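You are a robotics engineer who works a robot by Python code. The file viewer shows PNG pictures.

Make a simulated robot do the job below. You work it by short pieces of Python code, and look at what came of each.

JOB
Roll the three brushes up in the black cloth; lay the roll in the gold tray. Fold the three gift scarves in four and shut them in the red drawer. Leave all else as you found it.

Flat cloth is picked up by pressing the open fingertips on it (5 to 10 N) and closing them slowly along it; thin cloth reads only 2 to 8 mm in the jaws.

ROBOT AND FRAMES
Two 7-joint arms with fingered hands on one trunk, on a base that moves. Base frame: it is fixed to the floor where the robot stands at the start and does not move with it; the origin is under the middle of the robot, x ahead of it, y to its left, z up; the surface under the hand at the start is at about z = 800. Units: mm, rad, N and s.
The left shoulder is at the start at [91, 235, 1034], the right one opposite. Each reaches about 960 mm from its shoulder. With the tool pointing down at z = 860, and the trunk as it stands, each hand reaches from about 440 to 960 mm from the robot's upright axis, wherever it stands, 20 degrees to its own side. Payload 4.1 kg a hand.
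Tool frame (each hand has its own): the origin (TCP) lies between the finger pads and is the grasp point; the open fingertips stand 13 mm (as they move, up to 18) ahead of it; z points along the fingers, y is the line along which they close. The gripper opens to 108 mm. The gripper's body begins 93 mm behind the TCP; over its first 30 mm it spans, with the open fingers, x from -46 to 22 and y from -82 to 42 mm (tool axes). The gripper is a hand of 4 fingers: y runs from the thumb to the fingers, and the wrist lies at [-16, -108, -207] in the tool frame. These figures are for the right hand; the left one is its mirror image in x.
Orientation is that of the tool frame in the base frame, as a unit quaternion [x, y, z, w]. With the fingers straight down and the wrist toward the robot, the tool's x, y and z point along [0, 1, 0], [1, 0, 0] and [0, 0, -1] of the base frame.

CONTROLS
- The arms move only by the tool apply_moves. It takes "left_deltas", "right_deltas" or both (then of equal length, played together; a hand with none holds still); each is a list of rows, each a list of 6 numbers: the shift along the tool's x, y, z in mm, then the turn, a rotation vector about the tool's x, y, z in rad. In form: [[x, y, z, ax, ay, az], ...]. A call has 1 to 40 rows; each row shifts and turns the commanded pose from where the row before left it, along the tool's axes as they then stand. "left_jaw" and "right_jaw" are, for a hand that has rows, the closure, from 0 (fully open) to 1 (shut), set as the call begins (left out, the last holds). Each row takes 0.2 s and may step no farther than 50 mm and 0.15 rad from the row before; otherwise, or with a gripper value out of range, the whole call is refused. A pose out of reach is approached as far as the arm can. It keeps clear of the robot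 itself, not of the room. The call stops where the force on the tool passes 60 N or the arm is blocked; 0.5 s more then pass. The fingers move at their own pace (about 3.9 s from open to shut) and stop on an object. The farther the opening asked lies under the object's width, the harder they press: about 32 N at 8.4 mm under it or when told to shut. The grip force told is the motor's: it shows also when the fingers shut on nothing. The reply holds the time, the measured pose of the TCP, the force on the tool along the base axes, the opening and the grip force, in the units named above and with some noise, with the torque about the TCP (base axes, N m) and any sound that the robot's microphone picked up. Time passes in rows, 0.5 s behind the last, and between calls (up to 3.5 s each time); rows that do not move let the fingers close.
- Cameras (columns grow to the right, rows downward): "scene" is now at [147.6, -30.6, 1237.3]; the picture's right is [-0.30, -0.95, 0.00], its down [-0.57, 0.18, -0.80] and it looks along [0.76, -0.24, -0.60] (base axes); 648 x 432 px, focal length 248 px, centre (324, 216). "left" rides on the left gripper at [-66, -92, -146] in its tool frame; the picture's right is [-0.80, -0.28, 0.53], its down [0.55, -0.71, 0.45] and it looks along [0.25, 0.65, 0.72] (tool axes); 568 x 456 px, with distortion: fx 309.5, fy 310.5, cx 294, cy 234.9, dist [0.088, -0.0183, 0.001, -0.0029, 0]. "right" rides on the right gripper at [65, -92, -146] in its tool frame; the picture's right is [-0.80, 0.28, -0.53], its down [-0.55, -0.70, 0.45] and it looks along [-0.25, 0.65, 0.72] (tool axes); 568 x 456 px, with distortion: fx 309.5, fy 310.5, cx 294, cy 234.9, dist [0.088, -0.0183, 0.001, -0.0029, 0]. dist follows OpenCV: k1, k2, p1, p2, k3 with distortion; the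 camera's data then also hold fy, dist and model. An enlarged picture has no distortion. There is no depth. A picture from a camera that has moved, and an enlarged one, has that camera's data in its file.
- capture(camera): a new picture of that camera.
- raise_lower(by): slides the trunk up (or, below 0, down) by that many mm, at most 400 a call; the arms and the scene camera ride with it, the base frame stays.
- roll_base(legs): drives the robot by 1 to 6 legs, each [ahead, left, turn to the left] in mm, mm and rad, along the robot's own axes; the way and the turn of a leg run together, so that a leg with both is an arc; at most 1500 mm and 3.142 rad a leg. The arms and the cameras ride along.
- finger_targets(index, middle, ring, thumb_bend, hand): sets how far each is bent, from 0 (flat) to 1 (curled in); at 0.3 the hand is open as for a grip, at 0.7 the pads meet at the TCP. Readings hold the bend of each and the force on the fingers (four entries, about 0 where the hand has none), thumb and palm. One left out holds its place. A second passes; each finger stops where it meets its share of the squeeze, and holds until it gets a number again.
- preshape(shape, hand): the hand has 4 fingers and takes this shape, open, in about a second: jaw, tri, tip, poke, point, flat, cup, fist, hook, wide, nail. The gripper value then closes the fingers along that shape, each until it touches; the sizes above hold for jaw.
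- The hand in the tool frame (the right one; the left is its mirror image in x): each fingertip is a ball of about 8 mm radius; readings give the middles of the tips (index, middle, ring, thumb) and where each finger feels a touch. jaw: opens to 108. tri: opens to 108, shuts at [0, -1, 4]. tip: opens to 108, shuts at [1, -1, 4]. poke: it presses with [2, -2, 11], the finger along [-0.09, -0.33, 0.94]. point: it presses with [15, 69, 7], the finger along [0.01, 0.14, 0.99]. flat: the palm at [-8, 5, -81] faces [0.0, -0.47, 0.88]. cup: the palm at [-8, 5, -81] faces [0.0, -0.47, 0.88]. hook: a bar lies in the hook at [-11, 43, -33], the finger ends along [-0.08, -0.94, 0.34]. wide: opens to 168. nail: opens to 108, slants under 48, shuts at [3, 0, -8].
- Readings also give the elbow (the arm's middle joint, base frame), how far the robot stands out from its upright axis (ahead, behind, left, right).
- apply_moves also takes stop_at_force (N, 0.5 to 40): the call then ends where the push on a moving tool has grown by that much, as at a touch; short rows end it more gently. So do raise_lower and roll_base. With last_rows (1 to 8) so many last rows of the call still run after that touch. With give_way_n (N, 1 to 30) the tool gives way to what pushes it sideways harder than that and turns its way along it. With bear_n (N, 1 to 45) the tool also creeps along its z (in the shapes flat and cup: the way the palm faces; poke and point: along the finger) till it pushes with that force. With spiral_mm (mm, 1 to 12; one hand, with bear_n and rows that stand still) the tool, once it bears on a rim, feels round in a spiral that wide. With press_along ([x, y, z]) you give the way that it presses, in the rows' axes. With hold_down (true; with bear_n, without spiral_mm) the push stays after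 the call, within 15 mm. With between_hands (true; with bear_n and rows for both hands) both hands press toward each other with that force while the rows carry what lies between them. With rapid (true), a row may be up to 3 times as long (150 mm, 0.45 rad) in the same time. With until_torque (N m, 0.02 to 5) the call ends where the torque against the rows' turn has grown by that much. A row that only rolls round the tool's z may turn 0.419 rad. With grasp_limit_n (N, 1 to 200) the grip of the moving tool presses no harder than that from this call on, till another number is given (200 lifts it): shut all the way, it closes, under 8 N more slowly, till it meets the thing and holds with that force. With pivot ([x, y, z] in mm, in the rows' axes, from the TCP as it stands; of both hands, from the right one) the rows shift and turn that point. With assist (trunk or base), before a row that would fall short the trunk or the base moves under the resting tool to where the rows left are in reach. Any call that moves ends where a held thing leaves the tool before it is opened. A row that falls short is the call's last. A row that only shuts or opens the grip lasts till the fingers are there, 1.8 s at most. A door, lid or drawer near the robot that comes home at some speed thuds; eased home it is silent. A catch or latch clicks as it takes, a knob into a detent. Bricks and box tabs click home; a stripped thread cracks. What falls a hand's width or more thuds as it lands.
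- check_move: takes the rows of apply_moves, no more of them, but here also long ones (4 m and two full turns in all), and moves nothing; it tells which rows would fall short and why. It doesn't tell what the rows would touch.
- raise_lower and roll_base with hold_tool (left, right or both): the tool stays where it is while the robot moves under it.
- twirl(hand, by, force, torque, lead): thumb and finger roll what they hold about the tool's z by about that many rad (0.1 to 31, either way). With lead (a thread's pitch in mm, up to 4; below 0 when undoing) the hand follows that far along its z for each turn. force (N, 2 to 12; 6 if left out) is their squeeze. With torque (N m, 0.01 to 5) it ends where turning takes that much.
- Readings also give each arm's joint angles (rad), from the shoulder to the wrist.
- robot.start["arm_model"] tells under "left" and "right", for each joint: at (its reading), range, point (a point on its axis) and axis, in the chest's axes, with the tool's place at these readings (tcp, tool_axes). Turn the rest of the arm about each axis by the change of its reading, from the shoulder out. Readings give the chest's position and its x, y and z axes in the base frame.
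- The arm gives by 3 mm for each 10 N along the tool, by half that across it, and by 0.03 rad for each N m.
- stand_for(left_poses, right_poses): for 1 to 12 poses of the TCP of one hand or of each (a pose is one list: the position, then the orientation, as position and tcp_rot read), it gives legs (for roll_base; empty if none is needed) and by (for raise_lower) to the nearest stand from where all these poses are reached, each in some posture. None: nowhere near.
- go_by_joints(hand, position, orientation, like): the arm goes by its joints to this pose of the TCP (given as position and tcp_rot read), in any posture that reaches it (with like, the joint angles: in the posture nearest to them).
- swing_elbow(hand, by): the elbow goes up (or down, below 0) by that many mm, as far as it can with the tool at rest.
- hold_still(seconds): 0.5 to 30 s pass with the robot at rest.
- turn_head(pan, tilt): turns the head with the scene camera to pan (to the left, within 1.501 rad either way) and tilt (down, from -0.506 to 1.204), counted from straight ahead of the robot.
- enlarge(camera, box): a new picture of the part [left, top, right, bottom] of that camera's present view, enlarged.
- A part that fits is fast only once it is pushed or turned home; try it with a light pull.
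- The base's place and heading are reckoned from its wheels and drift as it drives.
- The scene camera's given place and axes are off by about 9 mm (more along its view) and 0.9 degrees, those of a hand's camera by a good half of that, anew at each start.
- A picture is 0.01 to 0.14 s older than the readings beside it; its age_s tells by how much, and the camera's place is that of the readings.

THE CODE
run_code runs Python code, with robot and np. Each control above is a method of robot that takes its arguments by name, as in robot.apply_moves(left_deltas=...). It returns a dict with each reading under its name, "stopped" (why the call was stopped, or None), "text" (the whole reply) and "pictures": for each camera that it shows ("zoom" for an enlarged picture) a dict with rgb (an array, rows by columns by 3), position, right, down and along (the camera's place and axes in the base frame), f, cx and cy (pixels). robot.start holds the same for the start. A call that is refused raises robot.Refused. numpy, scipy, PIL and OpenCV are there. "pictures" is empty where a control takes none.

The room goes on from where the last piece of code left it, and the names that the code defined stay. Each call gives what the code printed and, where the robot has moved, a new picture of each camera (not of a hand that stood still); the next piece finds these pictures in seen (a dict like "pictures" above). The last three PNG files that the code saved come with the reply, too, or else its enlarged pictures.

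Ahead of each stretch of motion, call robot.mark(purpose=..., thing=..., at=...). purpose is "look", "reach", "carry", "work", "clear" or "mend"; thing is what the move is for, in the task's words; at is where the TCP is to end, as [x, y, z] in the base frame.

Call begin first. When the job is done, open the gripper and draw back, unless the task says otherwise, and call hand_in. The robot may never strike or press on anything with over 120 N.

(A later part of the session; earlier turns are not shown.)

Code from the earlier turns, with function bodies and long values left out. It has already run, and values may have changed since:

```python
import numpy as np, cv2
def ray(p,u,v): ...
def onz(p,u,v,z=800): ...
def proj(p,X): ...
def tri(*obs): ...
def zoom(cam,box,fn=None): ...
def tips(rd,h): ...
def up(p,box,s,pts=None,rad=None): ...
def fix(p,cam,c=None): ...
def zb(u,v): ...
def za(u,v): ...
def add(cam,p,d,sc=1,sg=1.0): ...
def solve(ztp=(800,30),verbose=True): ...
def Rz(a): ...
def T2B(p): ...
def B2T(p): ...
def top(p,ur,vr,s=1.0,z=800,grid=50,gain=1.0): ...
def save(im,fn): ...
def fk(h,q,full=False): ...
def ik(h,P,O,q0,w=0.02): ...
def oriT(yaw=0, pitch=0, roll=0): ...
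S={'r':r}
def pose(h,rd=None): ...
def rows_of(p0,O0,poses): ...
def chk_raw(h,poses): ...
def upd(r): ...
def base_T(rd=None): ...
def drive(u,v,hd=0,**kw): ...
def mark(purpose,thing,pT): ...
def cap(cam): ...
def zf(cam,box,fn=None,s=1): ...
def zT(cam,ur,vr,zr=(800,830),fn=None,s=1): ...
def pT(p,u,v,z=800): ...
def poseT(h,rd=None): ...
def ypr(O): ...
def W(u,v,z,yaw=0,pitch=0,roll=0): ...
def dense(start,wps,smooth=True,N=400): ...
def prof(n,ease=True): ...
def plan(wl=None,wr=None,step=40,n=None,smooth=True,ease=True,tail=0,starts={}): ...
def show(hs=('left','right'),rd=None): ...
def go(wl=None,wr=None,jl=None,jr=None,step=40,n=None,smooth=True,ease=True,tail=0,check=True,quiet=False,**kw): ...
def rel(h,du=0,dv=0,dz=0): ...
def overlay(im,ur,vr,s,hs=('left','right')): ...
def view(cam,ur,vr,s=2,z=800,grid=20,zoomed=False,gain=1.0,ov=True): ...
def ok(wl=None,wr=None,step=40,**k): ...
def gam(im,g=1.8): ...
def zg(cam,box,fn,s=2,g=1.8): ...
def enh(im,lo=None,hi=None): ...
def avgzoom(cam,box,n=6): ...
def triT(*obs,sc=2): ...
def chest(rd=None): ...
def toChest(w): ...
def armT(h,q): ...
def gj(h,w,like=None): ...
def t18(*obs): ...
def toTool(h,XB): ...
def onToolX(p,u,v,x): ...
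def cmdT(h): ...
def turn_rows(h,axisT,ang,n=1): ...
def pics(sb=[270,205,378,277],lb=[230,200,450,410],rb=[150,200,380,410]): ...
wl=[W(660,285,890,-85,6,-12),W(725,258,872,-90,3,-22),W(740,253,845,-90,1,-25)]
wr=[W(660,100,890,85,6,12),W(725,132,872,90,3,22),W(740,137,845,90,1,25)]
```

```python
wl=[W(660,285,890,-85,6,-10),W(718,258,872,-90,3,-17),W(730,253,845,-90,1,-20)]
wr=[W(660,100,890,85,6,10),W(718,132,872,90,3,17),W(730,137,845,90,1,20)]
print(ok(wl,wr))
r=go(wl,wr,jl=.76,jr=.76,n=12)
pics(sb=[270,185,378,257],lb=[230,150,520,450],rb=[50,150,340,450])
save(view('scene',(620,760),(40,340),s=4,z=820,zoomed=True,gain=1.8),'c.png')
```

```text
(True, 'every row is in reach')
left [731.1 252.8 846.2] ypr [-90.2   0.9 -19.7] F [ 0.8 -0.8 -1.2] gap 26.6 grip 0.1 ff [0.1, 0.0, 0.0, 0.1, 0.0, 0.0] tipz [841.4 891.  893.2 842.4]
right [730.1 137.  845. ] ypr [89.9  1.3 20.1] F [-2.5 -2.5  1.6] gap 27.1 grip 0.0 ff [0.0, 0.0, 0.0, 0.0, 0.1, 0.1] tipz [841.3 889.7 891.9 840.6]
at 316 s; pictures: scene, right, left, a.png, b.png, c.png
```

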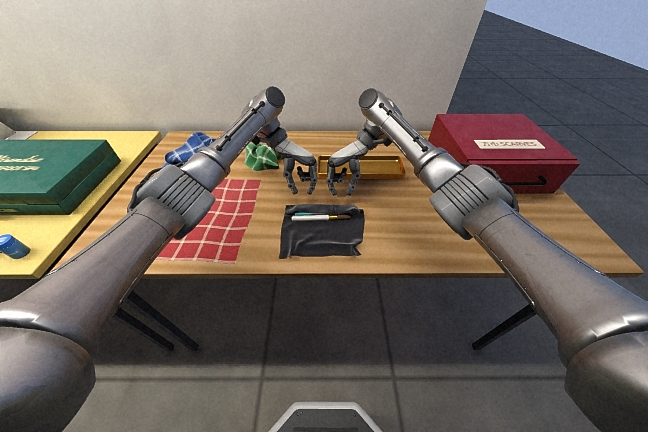

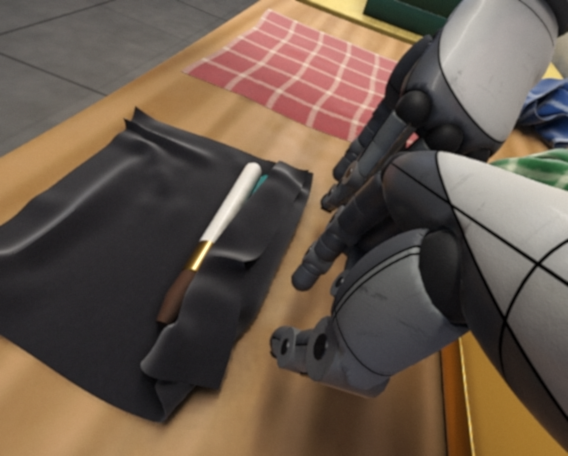

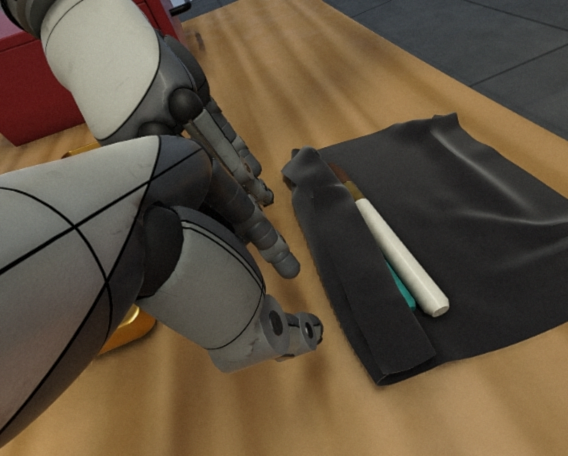

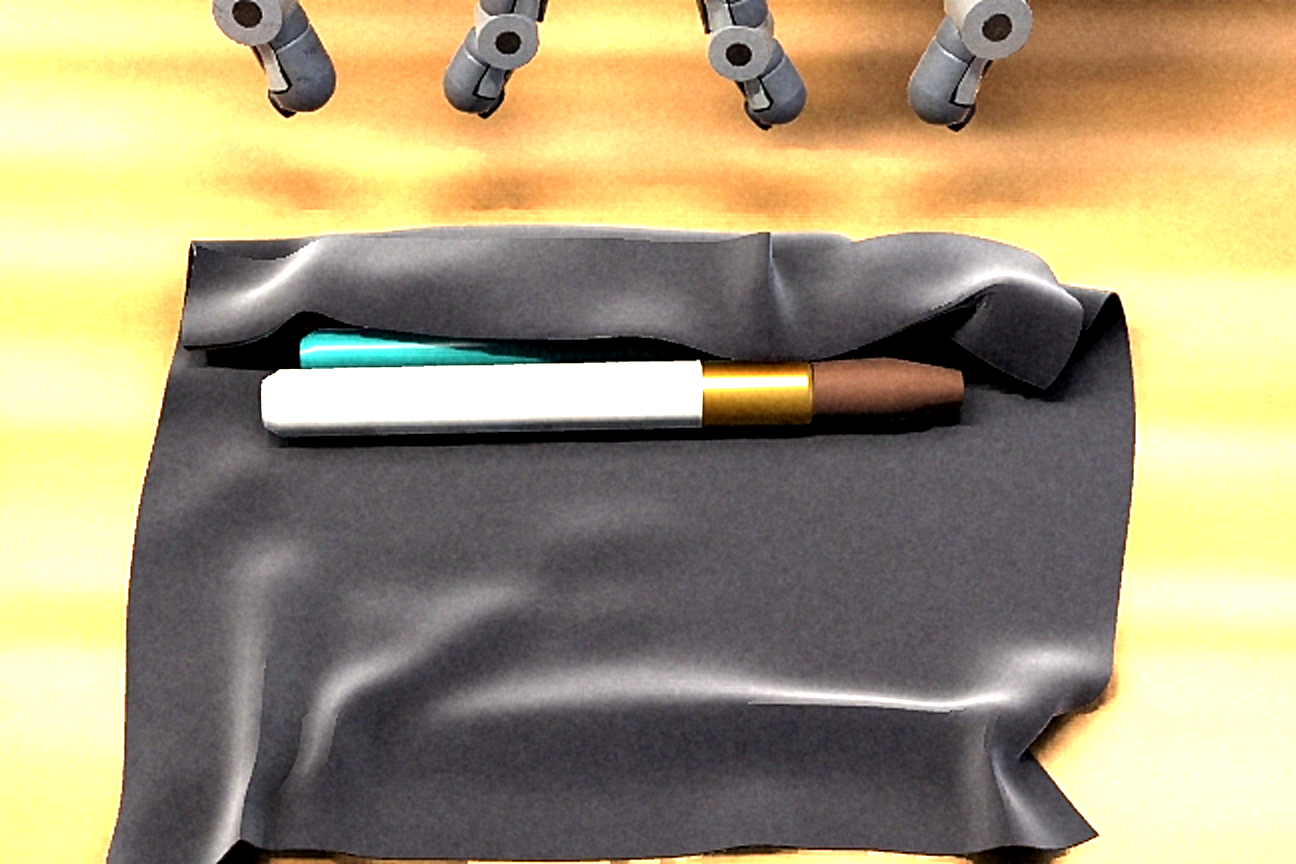

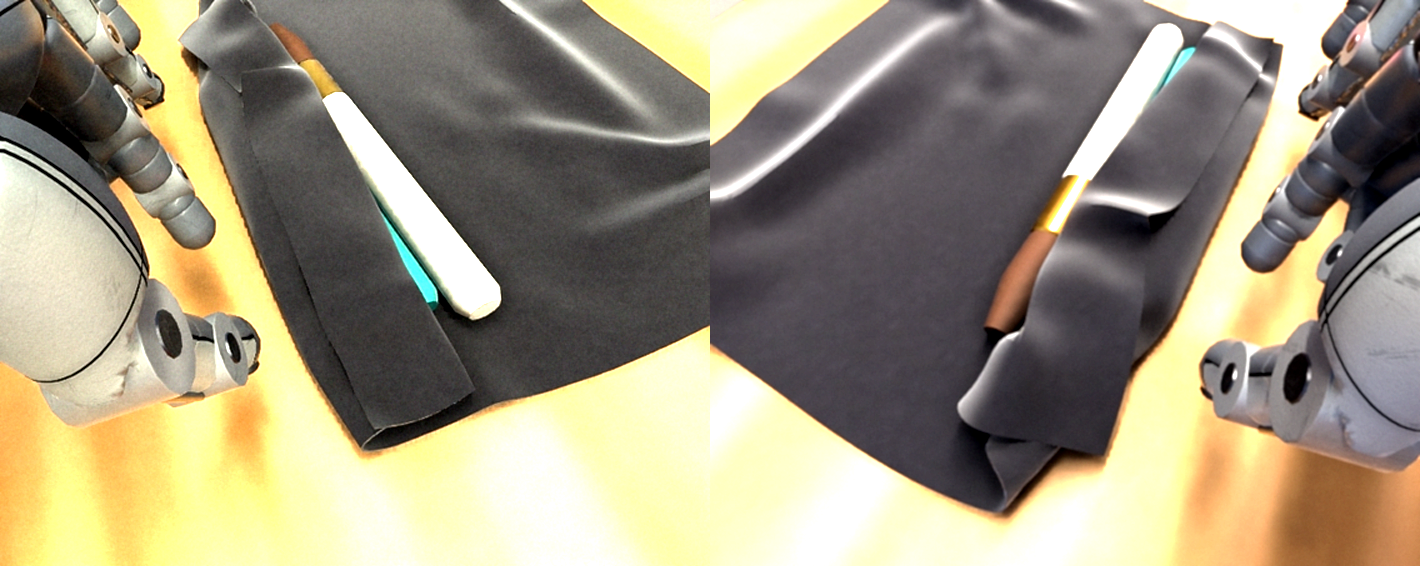

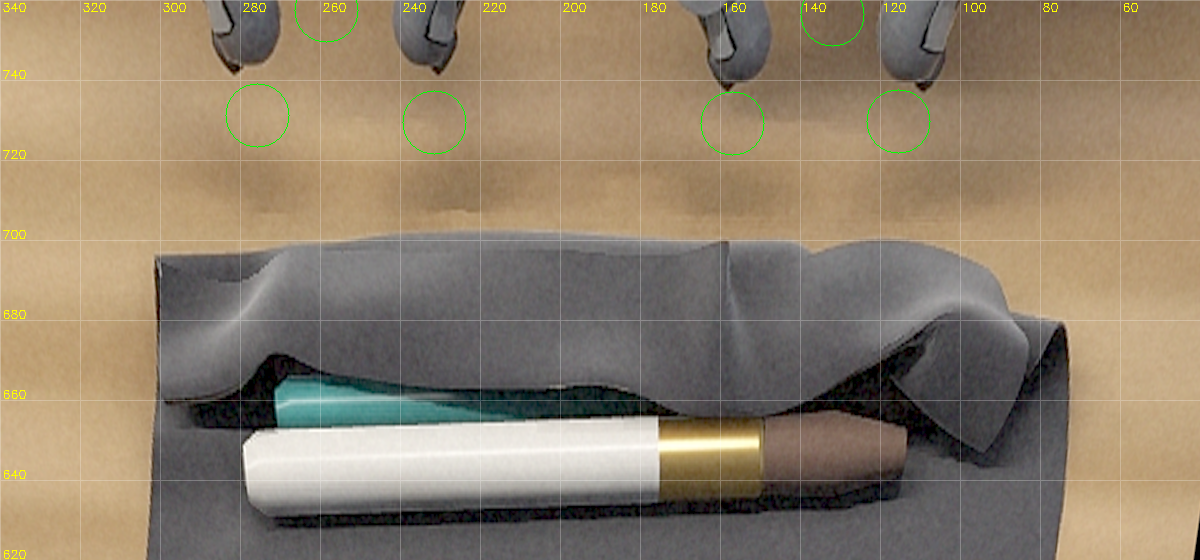

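```python
ZS=avgzoom('scene',[270,185,378,257],3);ZL=avgzoom('left',[270,140,470,390],3);ZR=avgzoom('right',[130,150,330,430],3)
for z in (ZS,ZL,ZR): print(z['rgb'].shape)
save(enh(cv2.resize(ZL['rgb'],None,fx=2,fy=2,interpolation=cv2.INTER_CUBIC),12,70),'a.png')
save(enh(cv2.resize(ZR['rgb'],None,fx=2,fy=2,interpolation=cv2.INTER_CUBIC),15,100),'b.png')
```

```text
(432, 648, 3)
(453, 568, 3)
(453, 568, 3)
at 316 s; pictures: a.png, b.png
```

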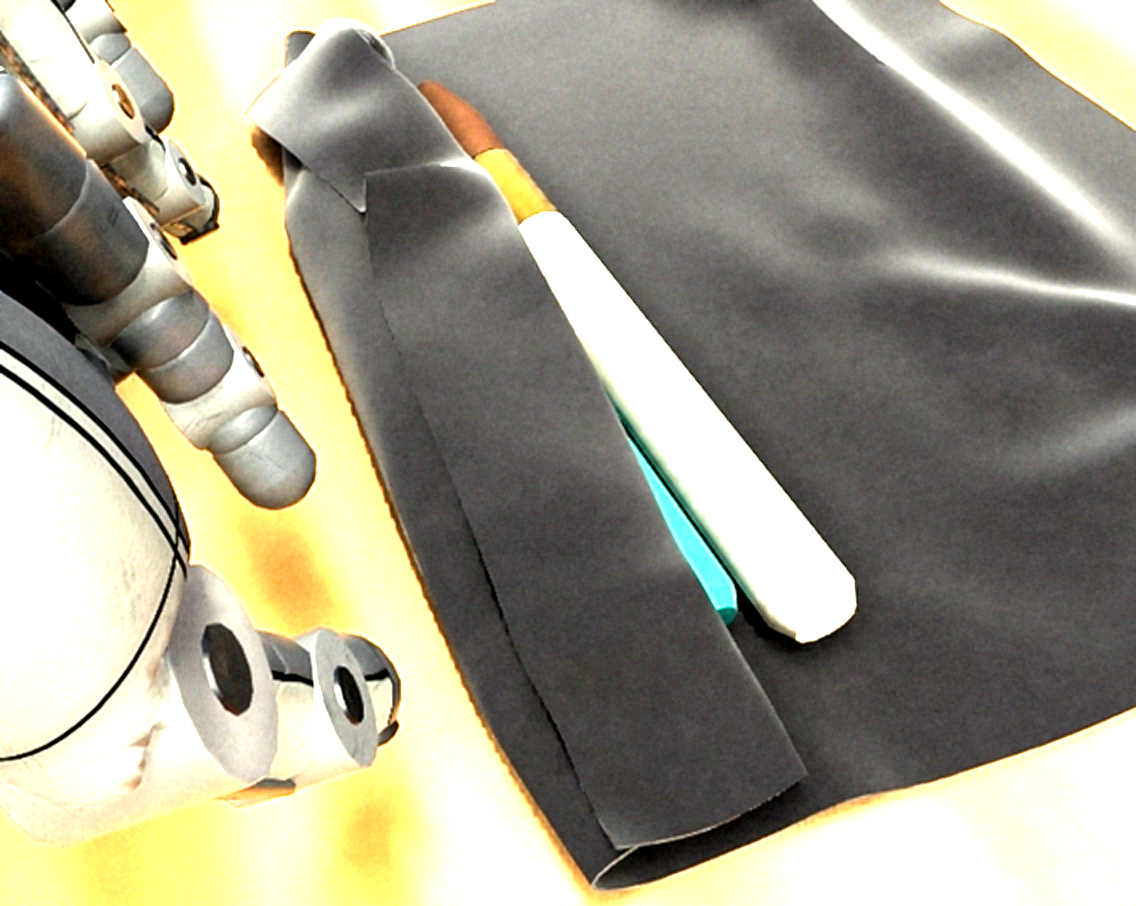

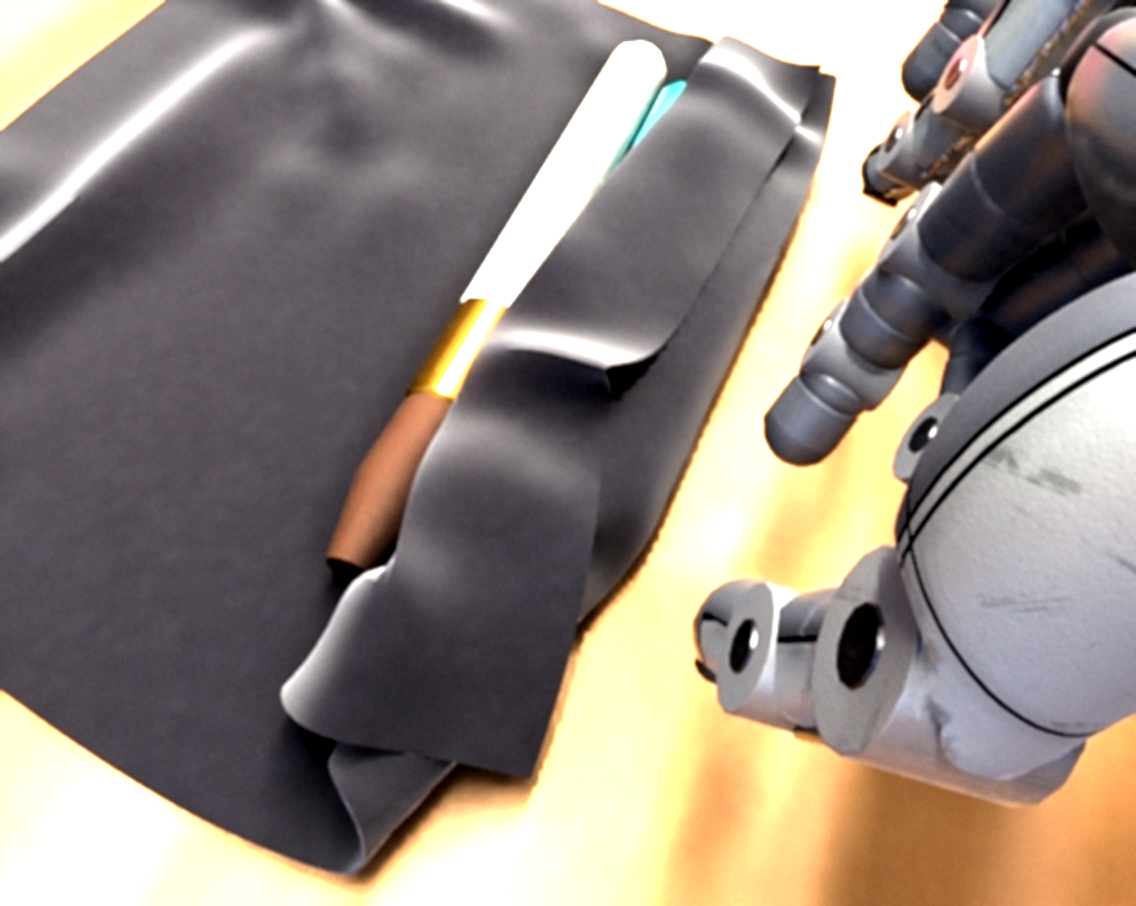

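```python
print('pleat tip',triT((ZS,770,233),(ZL,367,172),(ZR,604,368)))
print('right corner',triT((ZL,247,115),(ZR,530,778)))
print('left corner',triT((ZS,194,242),(ZL,617,848),(ZR,819,67)))
print('left U',triT((ZS,184,346),(ZL,806,775)))
print('left farfold',triT((ZL,594,884),(ZR,835,76)))
print('ferrule top',triT((ZS,703,380),(ZL,540,212),(ZR,486,300)))
# curve stereo of the hem edge
def curve_pts(pa,A,pb,Bp,sc=2):
    Bp=np.array(Bp,float)/sc;out=[]
    t=np.linspace(0,1,40)[:,None];Bd=np.vstack([Bp[i]+t*(Bp[i+1]-Bp[i]) for i in range(len(Bp)-1)])
    for a in A:
        zs=np.arange(800,860,.25);X=np.array([onz(pa,a[0]/sc,a[1]/sc,z) for z in zs]);uv=proj(pb,X)
        d=np.linalg.norm(uv[:,None]-Bd[None],axis=2).min(1);i=d.argmin();out.append((np.round(B2T(X[i]),1),round(d[i],1)))
    return out
for o in curve_pts(ZL,[(374,280),(400,352),(430,425),(465,515),(495,600),(530,680),(570,760)],ZS,[(194,242),(230,255),(275,260),(315,242),(350,237),(450,234),(560,237),(640,240),(720,241),(750,238)]): print(o)
for o in curve_pts(ZR,[(598,480),(592,560),(575,640),(550,720)],ZS,[(780,240),(850,243),(880,236),(930,232),(980,238),(1030,255),(1055,280)]): print(o)
```

```text
pleat tip (array([688.3, 158.6, 832. ]), [0.8, 1.2, 1.6])
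right corner (array([705.7,  91.1, 808.3]), [1.5, 1.5])
left corner (array([701.9, 301.3, 814.1]), [0.5, 1.2, 1.2])
left U (array([669. , 300.8, 810.8]), [0.3, 0.3])
left farfold (array([707.3, 303.5, 811.3]), [1.2, 1.2])
ferrule top (array([655.2, 174.8, 815.7]), [1.1, 1.3, 1.7])
(array([695.4, 179.1, 821.2]), np.float64(0.1))
(array([697.2, 199.7, 820.2]), np.float64(0.3))
(array([698.3, 219.2, 819.8]), np.float64(0.2))
(array([699.8, 240.2, 818.8]), np.float64(0.4))
(array([701.4, 256.9, 816.5]), np.float64(0.1))
(array([701.7, 271.6, 814.2]), np.float64(0.3))
(array([700.9, 284.5, 809. ]), np.float64(0.2))
(array([697. , 142.5, 819.2]), np.float64(0.2))
(array([702.2, 127.8, 816.8]), np.float64(0.2))
(array([705.2, 113.5, 814.2]), np.float64(0.1))
(array([706.5, 100.5, 809.8]), np.float64(0.1))
at 316 s; pictures: none, as the robot has not moved
```

```python
mark('work','black cloth: sweep the inner flap over the brushes',[680,252,832])
P=[(725,819),(713,817.5),(708.5,823),(702,829),(692,831.8),(680,831.8)]
wl=[W(u,252,z,-90,1,-20) for u,z in P];wr=[W(u,138,z,90,1,20) for u,z in P]
r=go(wl,wr,n=16,tail=1)
pics(sb=[270,185,378,257],lb=[230,150,520,450],rb=[50,150,340,450])
```

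```text
left [679.2 251.3 832.1] ypr [-89.9   0.9 -20.2] F [ 0.2 -1.  -1.3] gap 26.6 grip 0.1 ff [0.0, 0.0, 0.1, 0.1, 0.0, 0.0] tipz [827.2 876.6 878.6 828.4]
right [680.1 138.4 832.2] ypr [90.   0.9 20.2] F [-1.6 -1.2 -0.4] gap 27.1 grip 0.0 ff [0.0, 0.0, 0.0, 0.1, 0.0, 0.1] tipz [828.3 876.9 879.2 828. ]
at 320 s; pictures: scene, right, left, a.png, b.png
```

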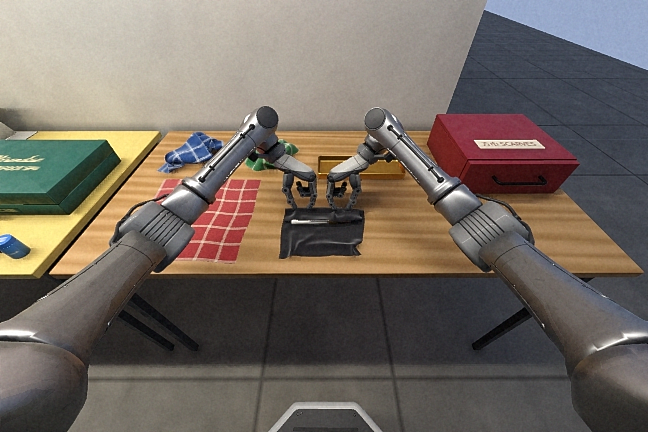

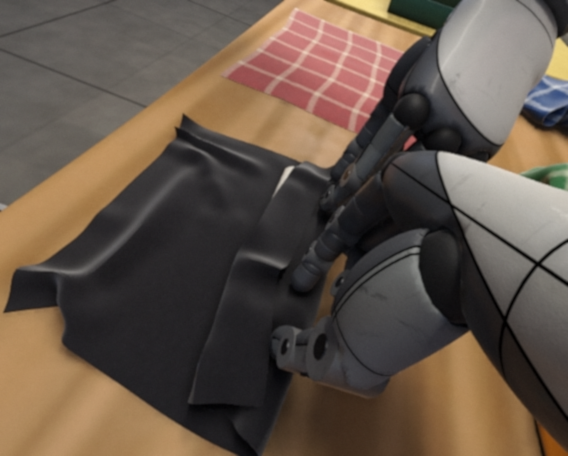

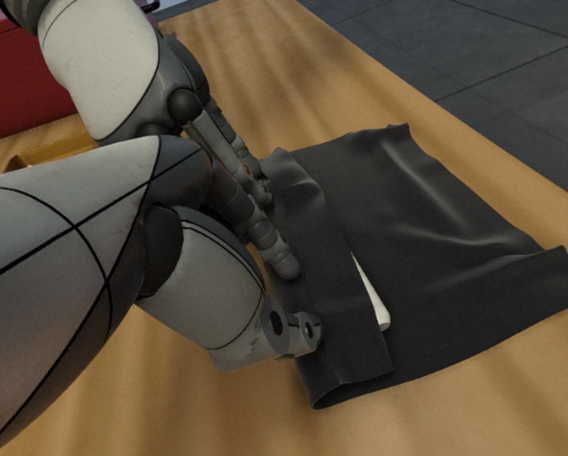

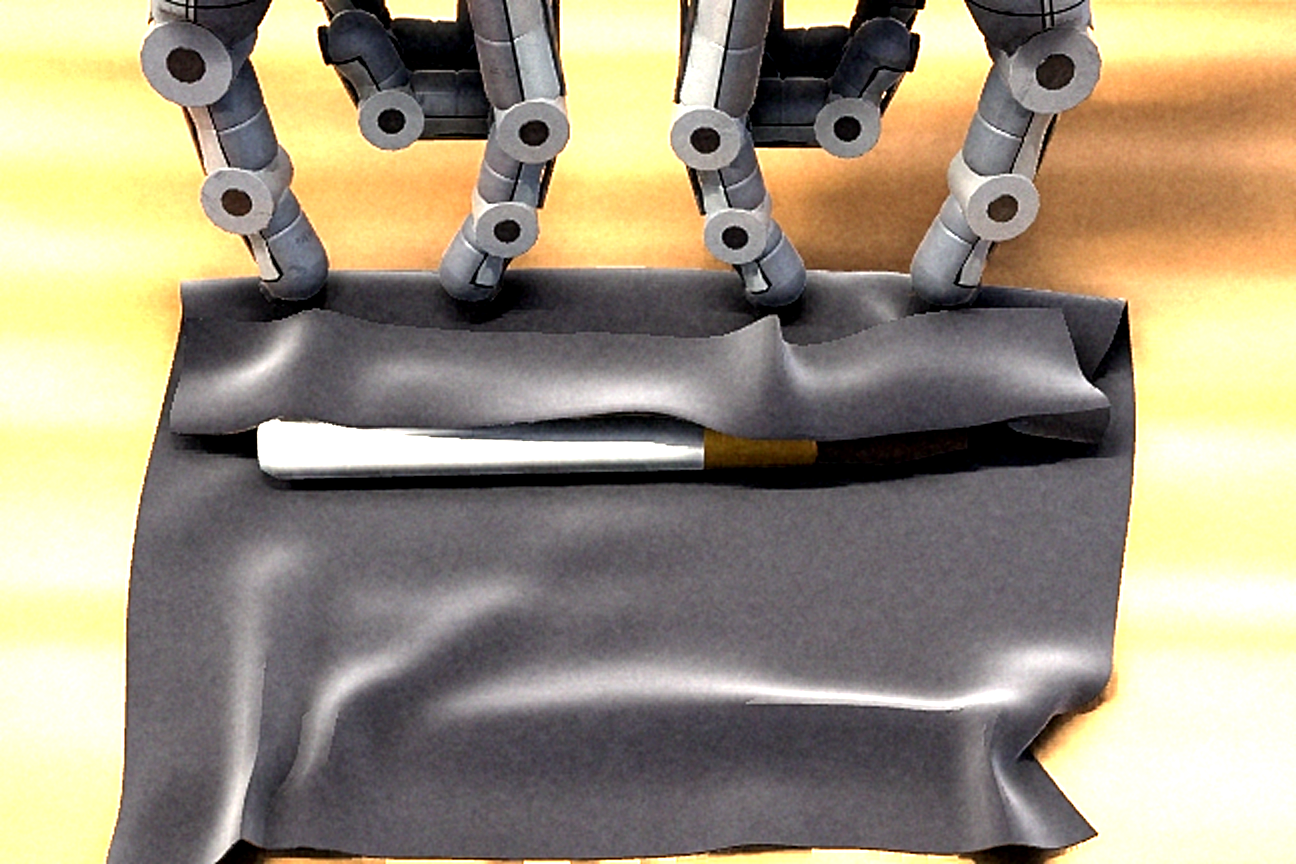

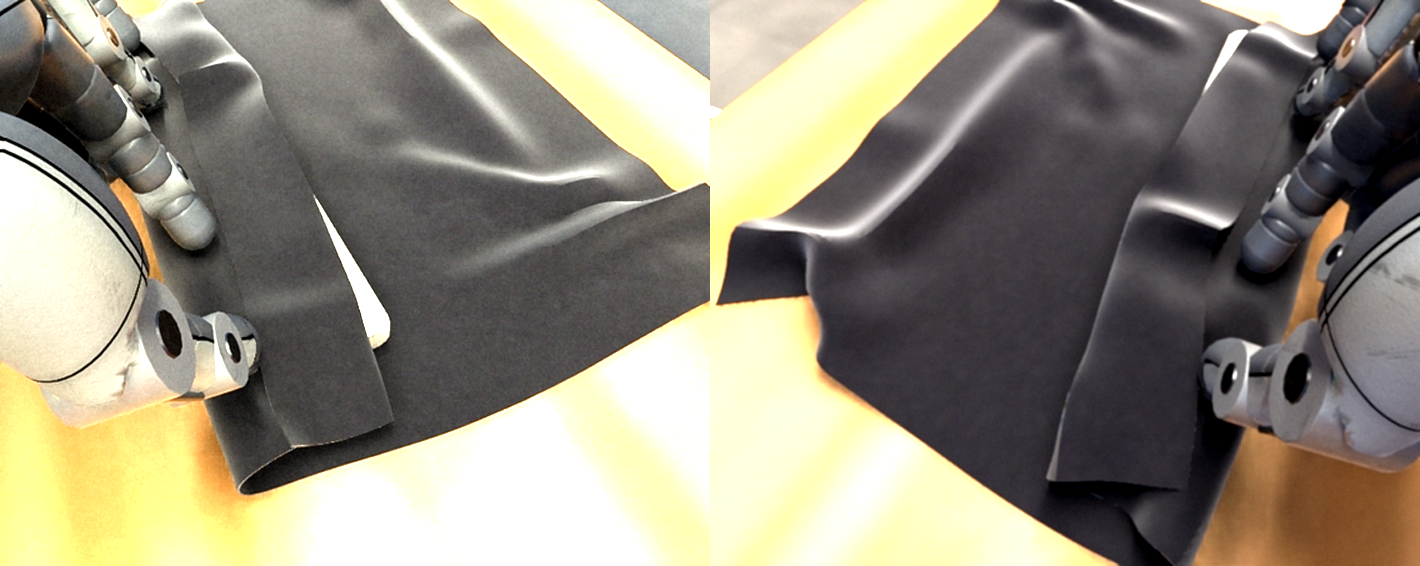

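```python
ZS=avgzoom('scene',[270,185,378,257],3);ZL=avgzoom('left',[250,150,430,420],3);ZR=avgzoom('right',[170,160,350,450],3)
save(enh(cv2.resize(ZL['rgb'],None,fx=2,fy=2,interpolation=cv2.INTER_CUBIC),12,65),'a.png')
save(enh(cv2.resize(ZR['rgb'],None,fx=2,fy=2,interpolation=cv2.INTER_CUBIC),15,90),'b.png')
print(np.round(B2T(tips(S['r'],'left')),1),np.round(B2T(tips(S['r'],'right')),1))
```

```text
[[677.7 229.9 827.2]
 [705.9 256.9 876.6]
 [724.9 260.6 878.6]
 [679.1 274.1 828.4]] [[679.  158.2 828.3]
 [706.5 133.7 876.9]
 [726.2 129.1 879.2]
 [679.6 116.6 828. ]]
at 320 s; pictures: a.png, b.png
```

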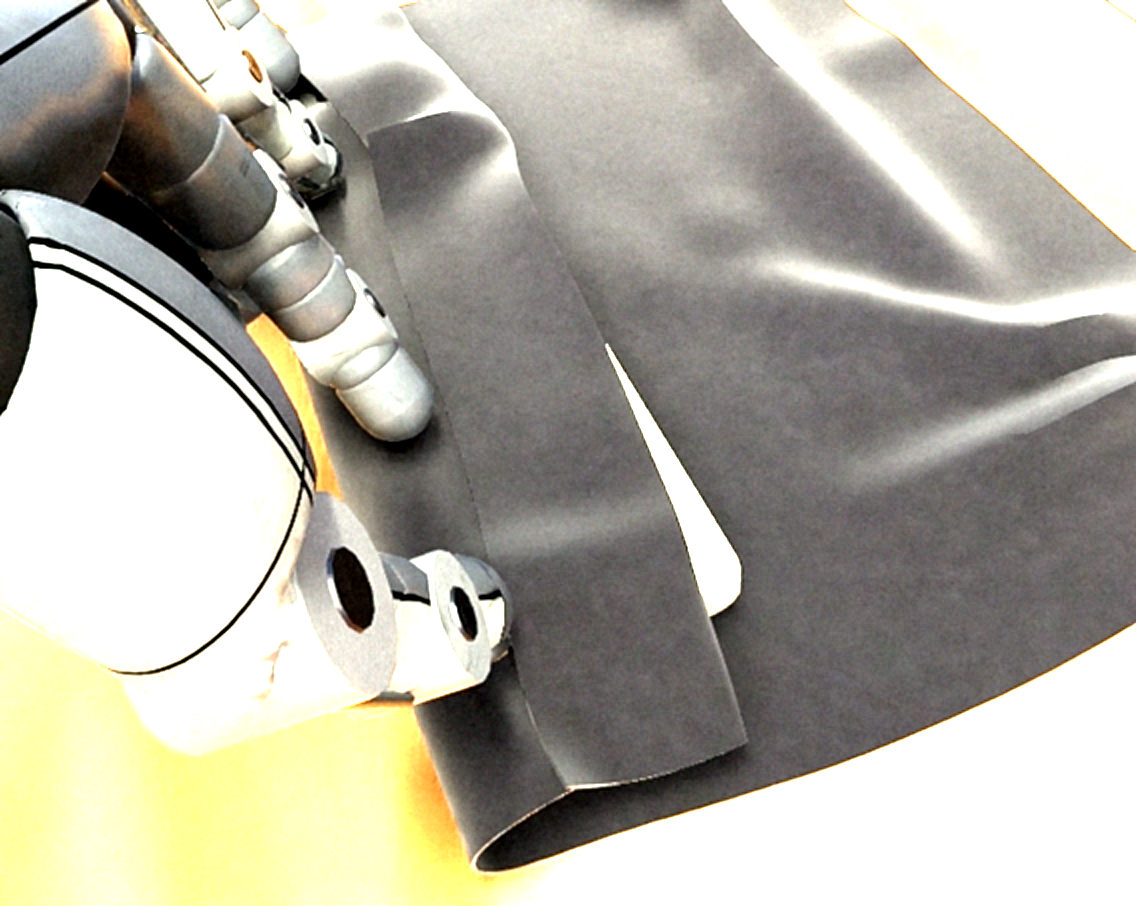

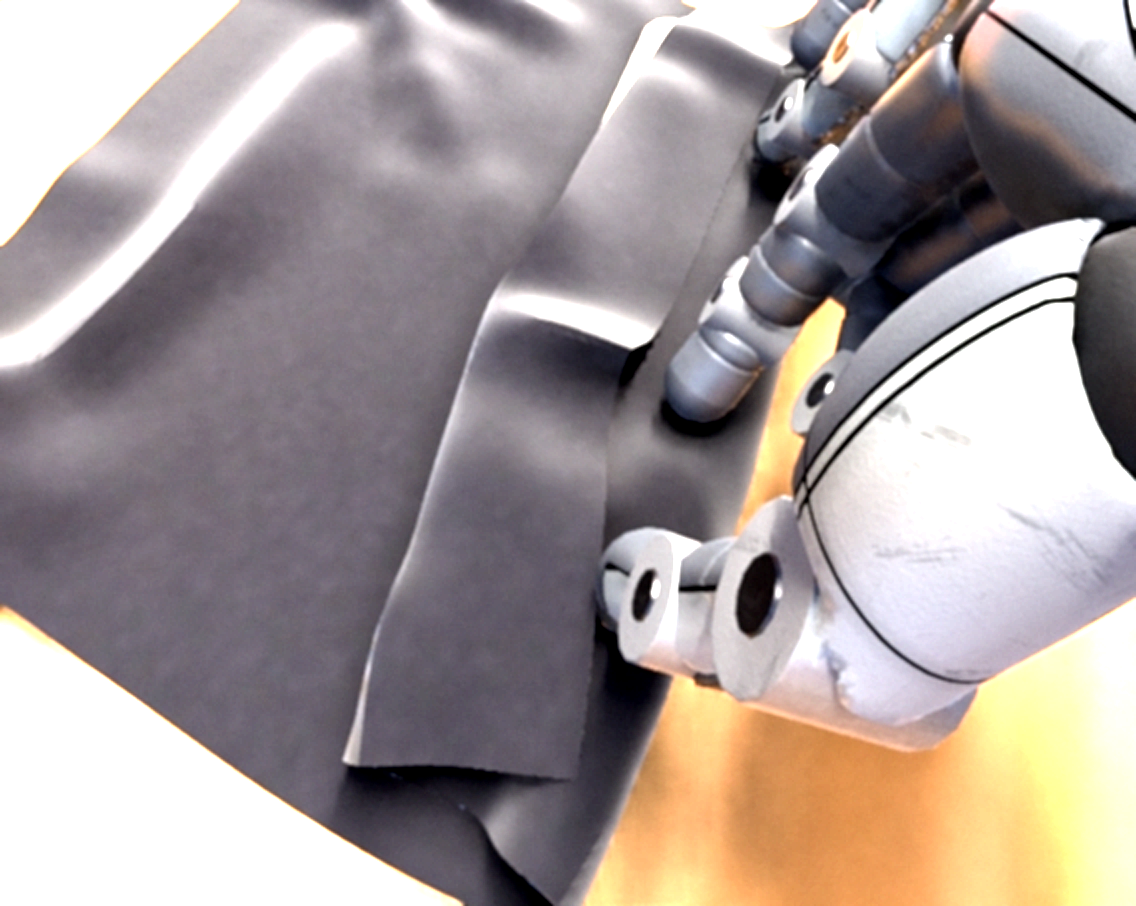

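```python
ES=[(190,312),(240,322),(280,318),(320,310),(360,320),(430,326),(550,332),(650,336),(720,338),(750,330),(775,316),(790,342),(820,345),(850,336),(900,318),(960,311),(1060,309)]
print('edge')
for o in curve_pts(ZL,[(378,185),(400,275),(428,355),(455,440),(478,520),(520,680),(570,787)],ZS,ES): print(o)
for o in curve_pts(ZR,[(720,200),(690,270),(632,350),(615,395),(606,470),(590,680),(576,777)],ZS,ES): print(o)
print('corner R',triT((ZS,1060,309),(ZR,576,777)),'U R',triT((ZS,1108,412),(ZR,345,763)))
print('U L',triT((ZS,171,431),(ZL,746,741)),'far L',triT((ZS,182,283),(ZL,474,860)))
print('white end',triT((ZS,258,440),(ZL,735,590)), pT(ZS,640/2,471/2,803),pT(ZS,300/2,479/2,803))
print('far sil', [np.round(pT(ZS,x/2,y/2,815),1) for x,y in [(400,269),(600,267),(850,272),(1000,287)]])
```

```text
edge
(array([664.1, 165.5, 821.2]), np.float64(0.2))
(array([667. , 190.1, 816.8]), np.float64(0.2))
(array([667.7, 214.1, 817.5]), np.float64(0.3))
(array([668.9, 235.7, 817.8]), np.float64(0.3))
(array([670.2, 253.3, 818. ]), np.float64(0.3))
(array([673.2, 281.7, 815.5]), np.float64(0.2))
(array([671.7, 300.5, 818.8]), np.float64(2.9))
(array([671.5, 220.9, 813.8]), np.float64(0.3))
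(array([670.6, 196.4, 813.5]), np.float64(0.3))
(array([665.1, 164.9, 820.2]), np.float64(0.2))
(array([665.3, 154.6, 818.2]), np.float64(0.2))
(array([669. , 140.5, 814.2]), np.float64(0.1))
(array([679.3, 103.1, 813.5]), np.float64(0.4))
(array([682.4,  89. , 810.5]), np.float64(0.3))
corner R (array([681.9,  87.7, 811.9]), [1.0, 1.0]) U R (array([647.3,  78.5, 811.5]), [0.0, 0.0])
U L (array([643.3, 301.4, 808.4]), [0.5, 0.5]) far L (array([689.1, 303.6, 812.2]), [0.3, 0.3])
white end (array([634.9, 280.1, 814.2]), [0.4, 0.4]) [635.58  190.004 803.   ] [632.718 270.67  803.   ]
far sil [array([691.2, 249.7, 815. ]), array([692.2, 200.2, 815. ]), array([690.7, 138.3, 815. ]), array([685.6, 101.6, 815. ])]
at 320 s; pictures: none, as the robot has not moved
```

```python
mark('work','black cloth: hold the brushes from rolling',[624,252,814])
r=go([W(672,252,850,-90,1,-15),W(635,252,848,-90,1,-4),W(623,252,832,-90,1,0),W(624,252,814,-90,1,0)],None,n=10,tail=1)
mark('work','black cloth: sweep the inner flap over the brushes',[645,138,833])
P=[(676,829),(669,828.2),(660,829.8),(646,833)]
r=go(None,[W(u,138,z,90,1,20) for u,z in P],n=10,tail=1)
pics(sb=[270,185,378,257],lb=[200,150,490,450],rb=[90,150,380,450])
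```

```text
left [624.  252.9 813.5] ypr [-89.9   0.9   0. ] F [ 0.3 -0.   0.2] gap 26.6 grip 0.1 ff [0.0, 0.0, 0.0, 0.0, 0.1, 0.0] tipz [808.4 864.5 873.  809.9]
right [645.4 138.1 833.1] ypr [90.   0.8 19.7] F [-0.9 -2.8  1.2] gap 25.3 grip 0.1 ff [0.0, 0.0, 0.0, 0.0, 0.1, 0.0] tipz [828.8 878.  880.5 828.9]
at 325 s; pictures: scene, right, left, a.png, b.png
```

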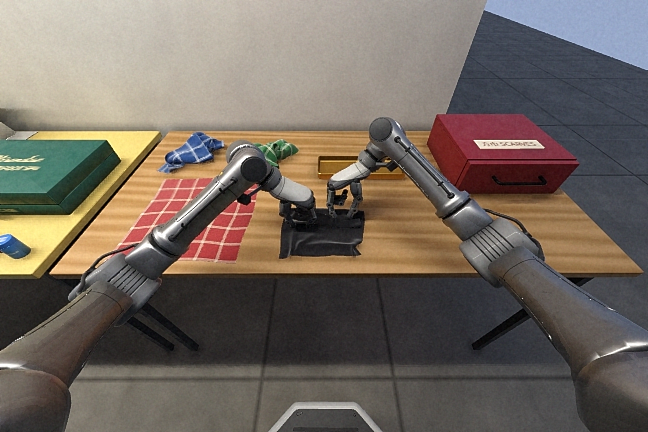

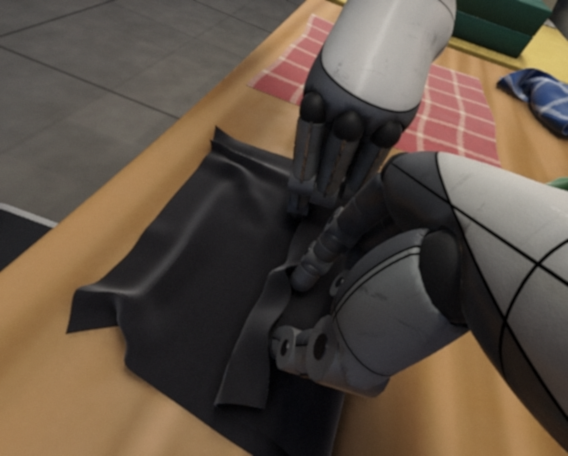

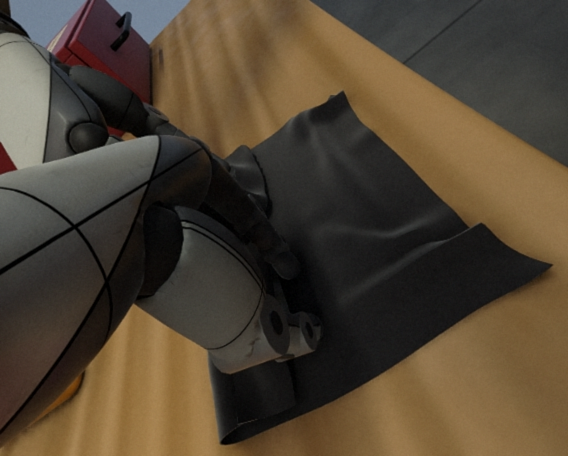

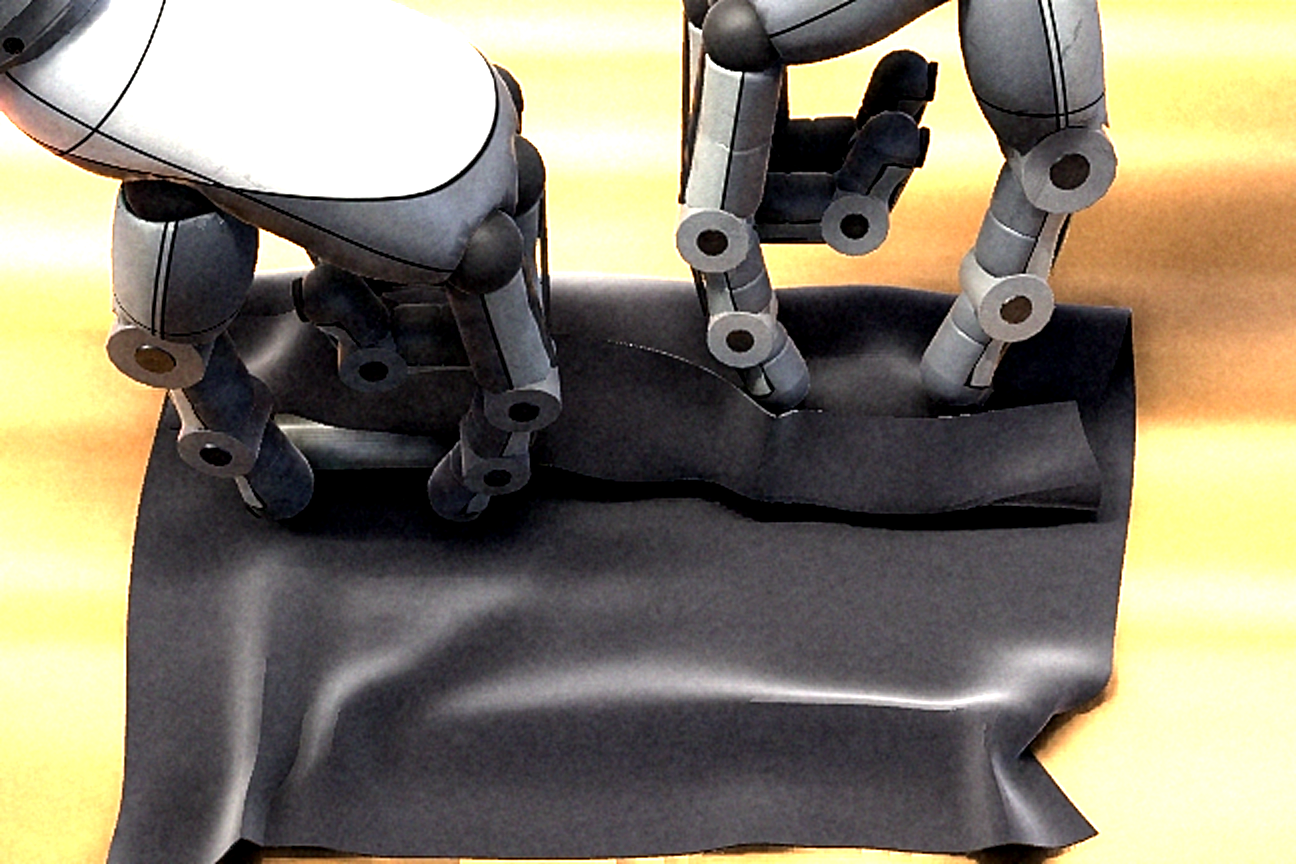

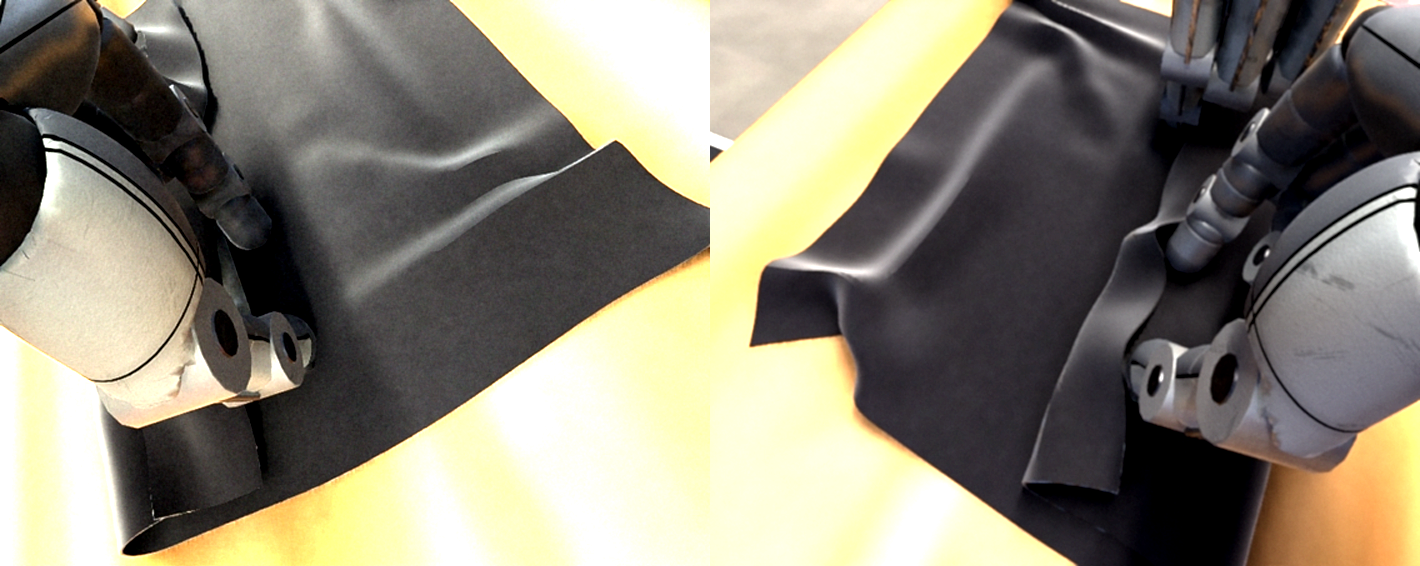

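```python
mark('work','black cloth: sweep the inner flap over the brushes',[603,138,818])
P=[(632,831,16),(617,824,10),(603,818,4)]
r=go(None,[W(u,138,z,90,1,ro) for u,z,ro in P],n=9,tail=1)
pics(sb=[270,185,378,257],lb=[200,150,490,450],rb=[90,150,380,450])
```

```text
right [603.3 137.6 817.6] ypr [89.9  0.9  4.2] F [-1.9 -1.2  0. ] gap 25.3 grip 0.0 ff [0.1, 0.0, 0.0, 0.0, 0.1, 0.0] tipz [813.  867.8 875.4 813.4]
at 327 s; pictures: scene, right, a.png, b.png
```

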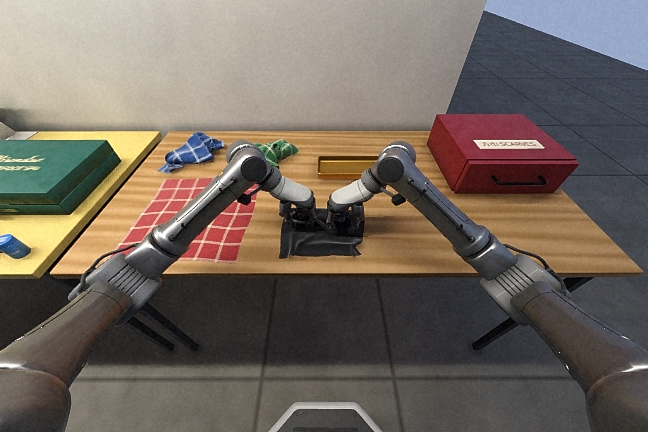

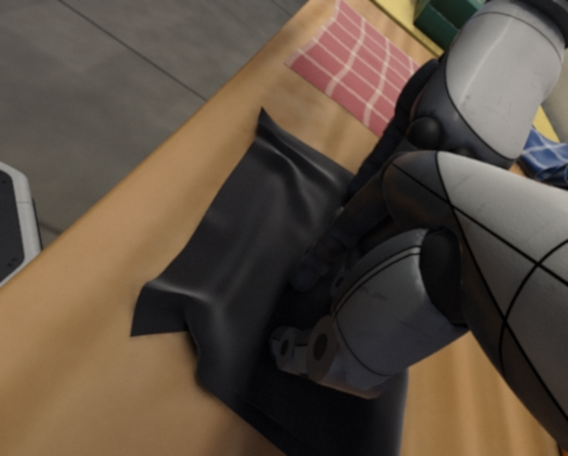

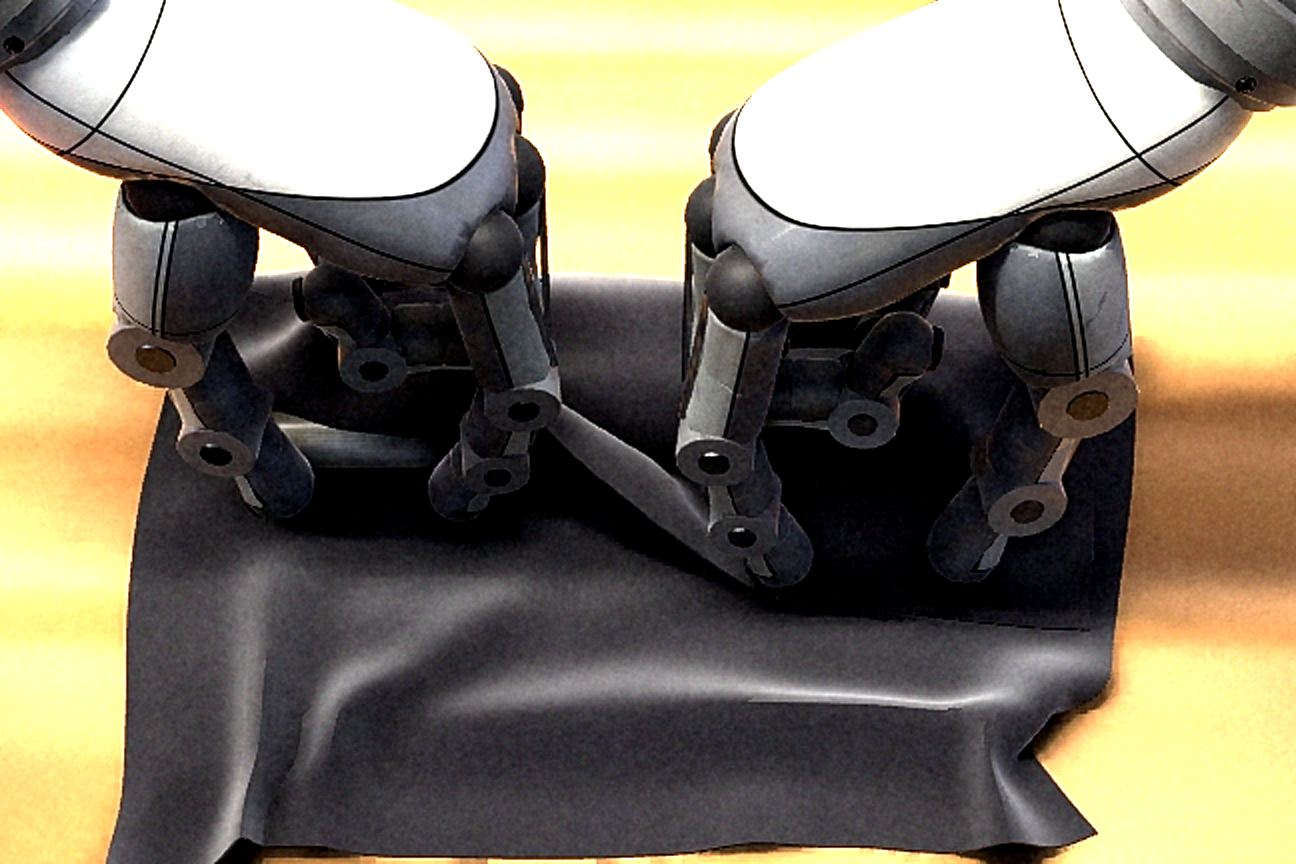

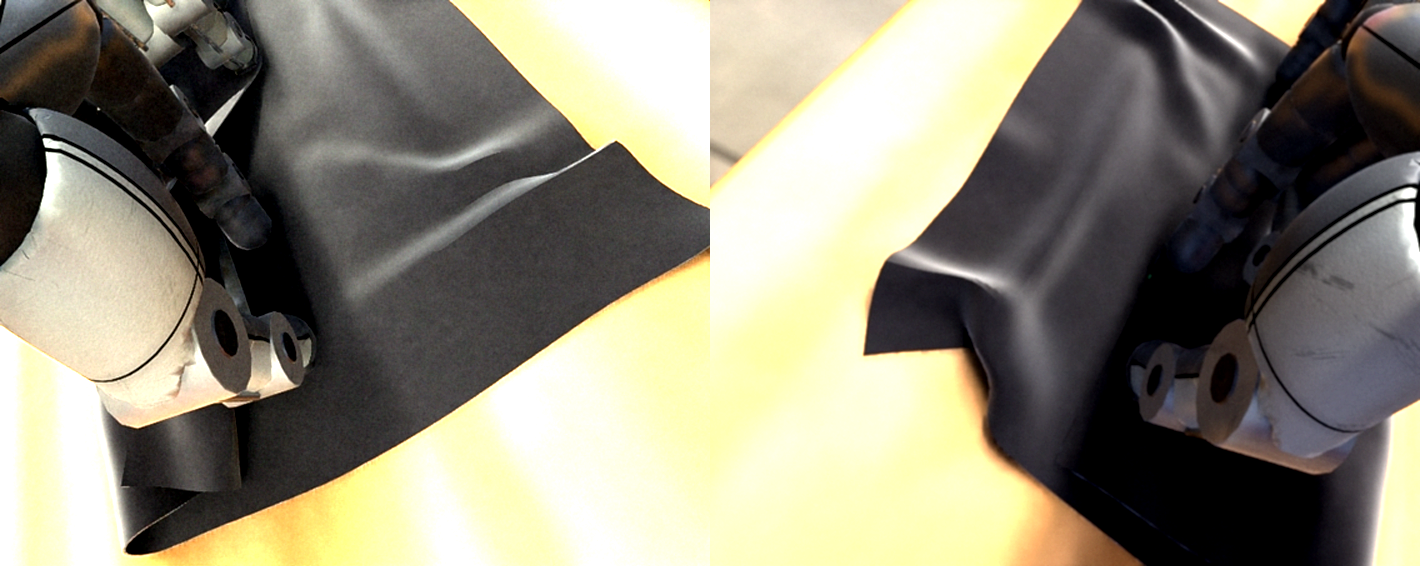

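```python
mark('work','black cloth: sweep the inner flap over the brushes',[690,250,834])
wl=[W(622,252,840,-90,1,-2),W(645,251,858,-90,1,-10),W(680,250,852,-90,1,-18),W(690,250,836,-90,1,-20)]
wr=[W(606,138,822,90,1,3),W(612,138,823,90,1,2),W(619,138,820,90,1,0),W(620,138,815.5,90,1,0)]
r=go(wl,wr,n=10,tail=1)
ZS=avgzoom('scene',[270,185,378,257],3);ZL=avgzoom('left',[250,150,430,420],3)
save(enh(cv2.resize(ZL['rgb'],None,fx=2,fy=2,interpolation=cv2.INTER_CUBIC),10,65),'b.png')
save(enh(cv2.resize(ZS['rgb'],None,fx=2,fy=2,interpolation=cv2.INTER_CUBIC),5,90),'a.png')
```

```text
left [689.6 249.3 836.7] ypr [-90.2   1.2 -20. ] F [ 0.7 -0.8 -1. ] gap 26.6 grip 0.1 ff [0.0, 0.0, 0.0, 0.1, 0.2, 0.0] tipz [832.  881.3 883.4 832.8]
right [620.2 137.7 815.3] ypr [90.   1.2  0.2] F [-2.6 -1.3  1.6] gap 25.3 grip 0.0 ff [0.1, 0.0, 0.0, 0.0, 0.1, 0.0] tipz [810.8 866.3 875.1 811. ]
at 329 s; pictures: scene, right, left, b.png, a.png
```

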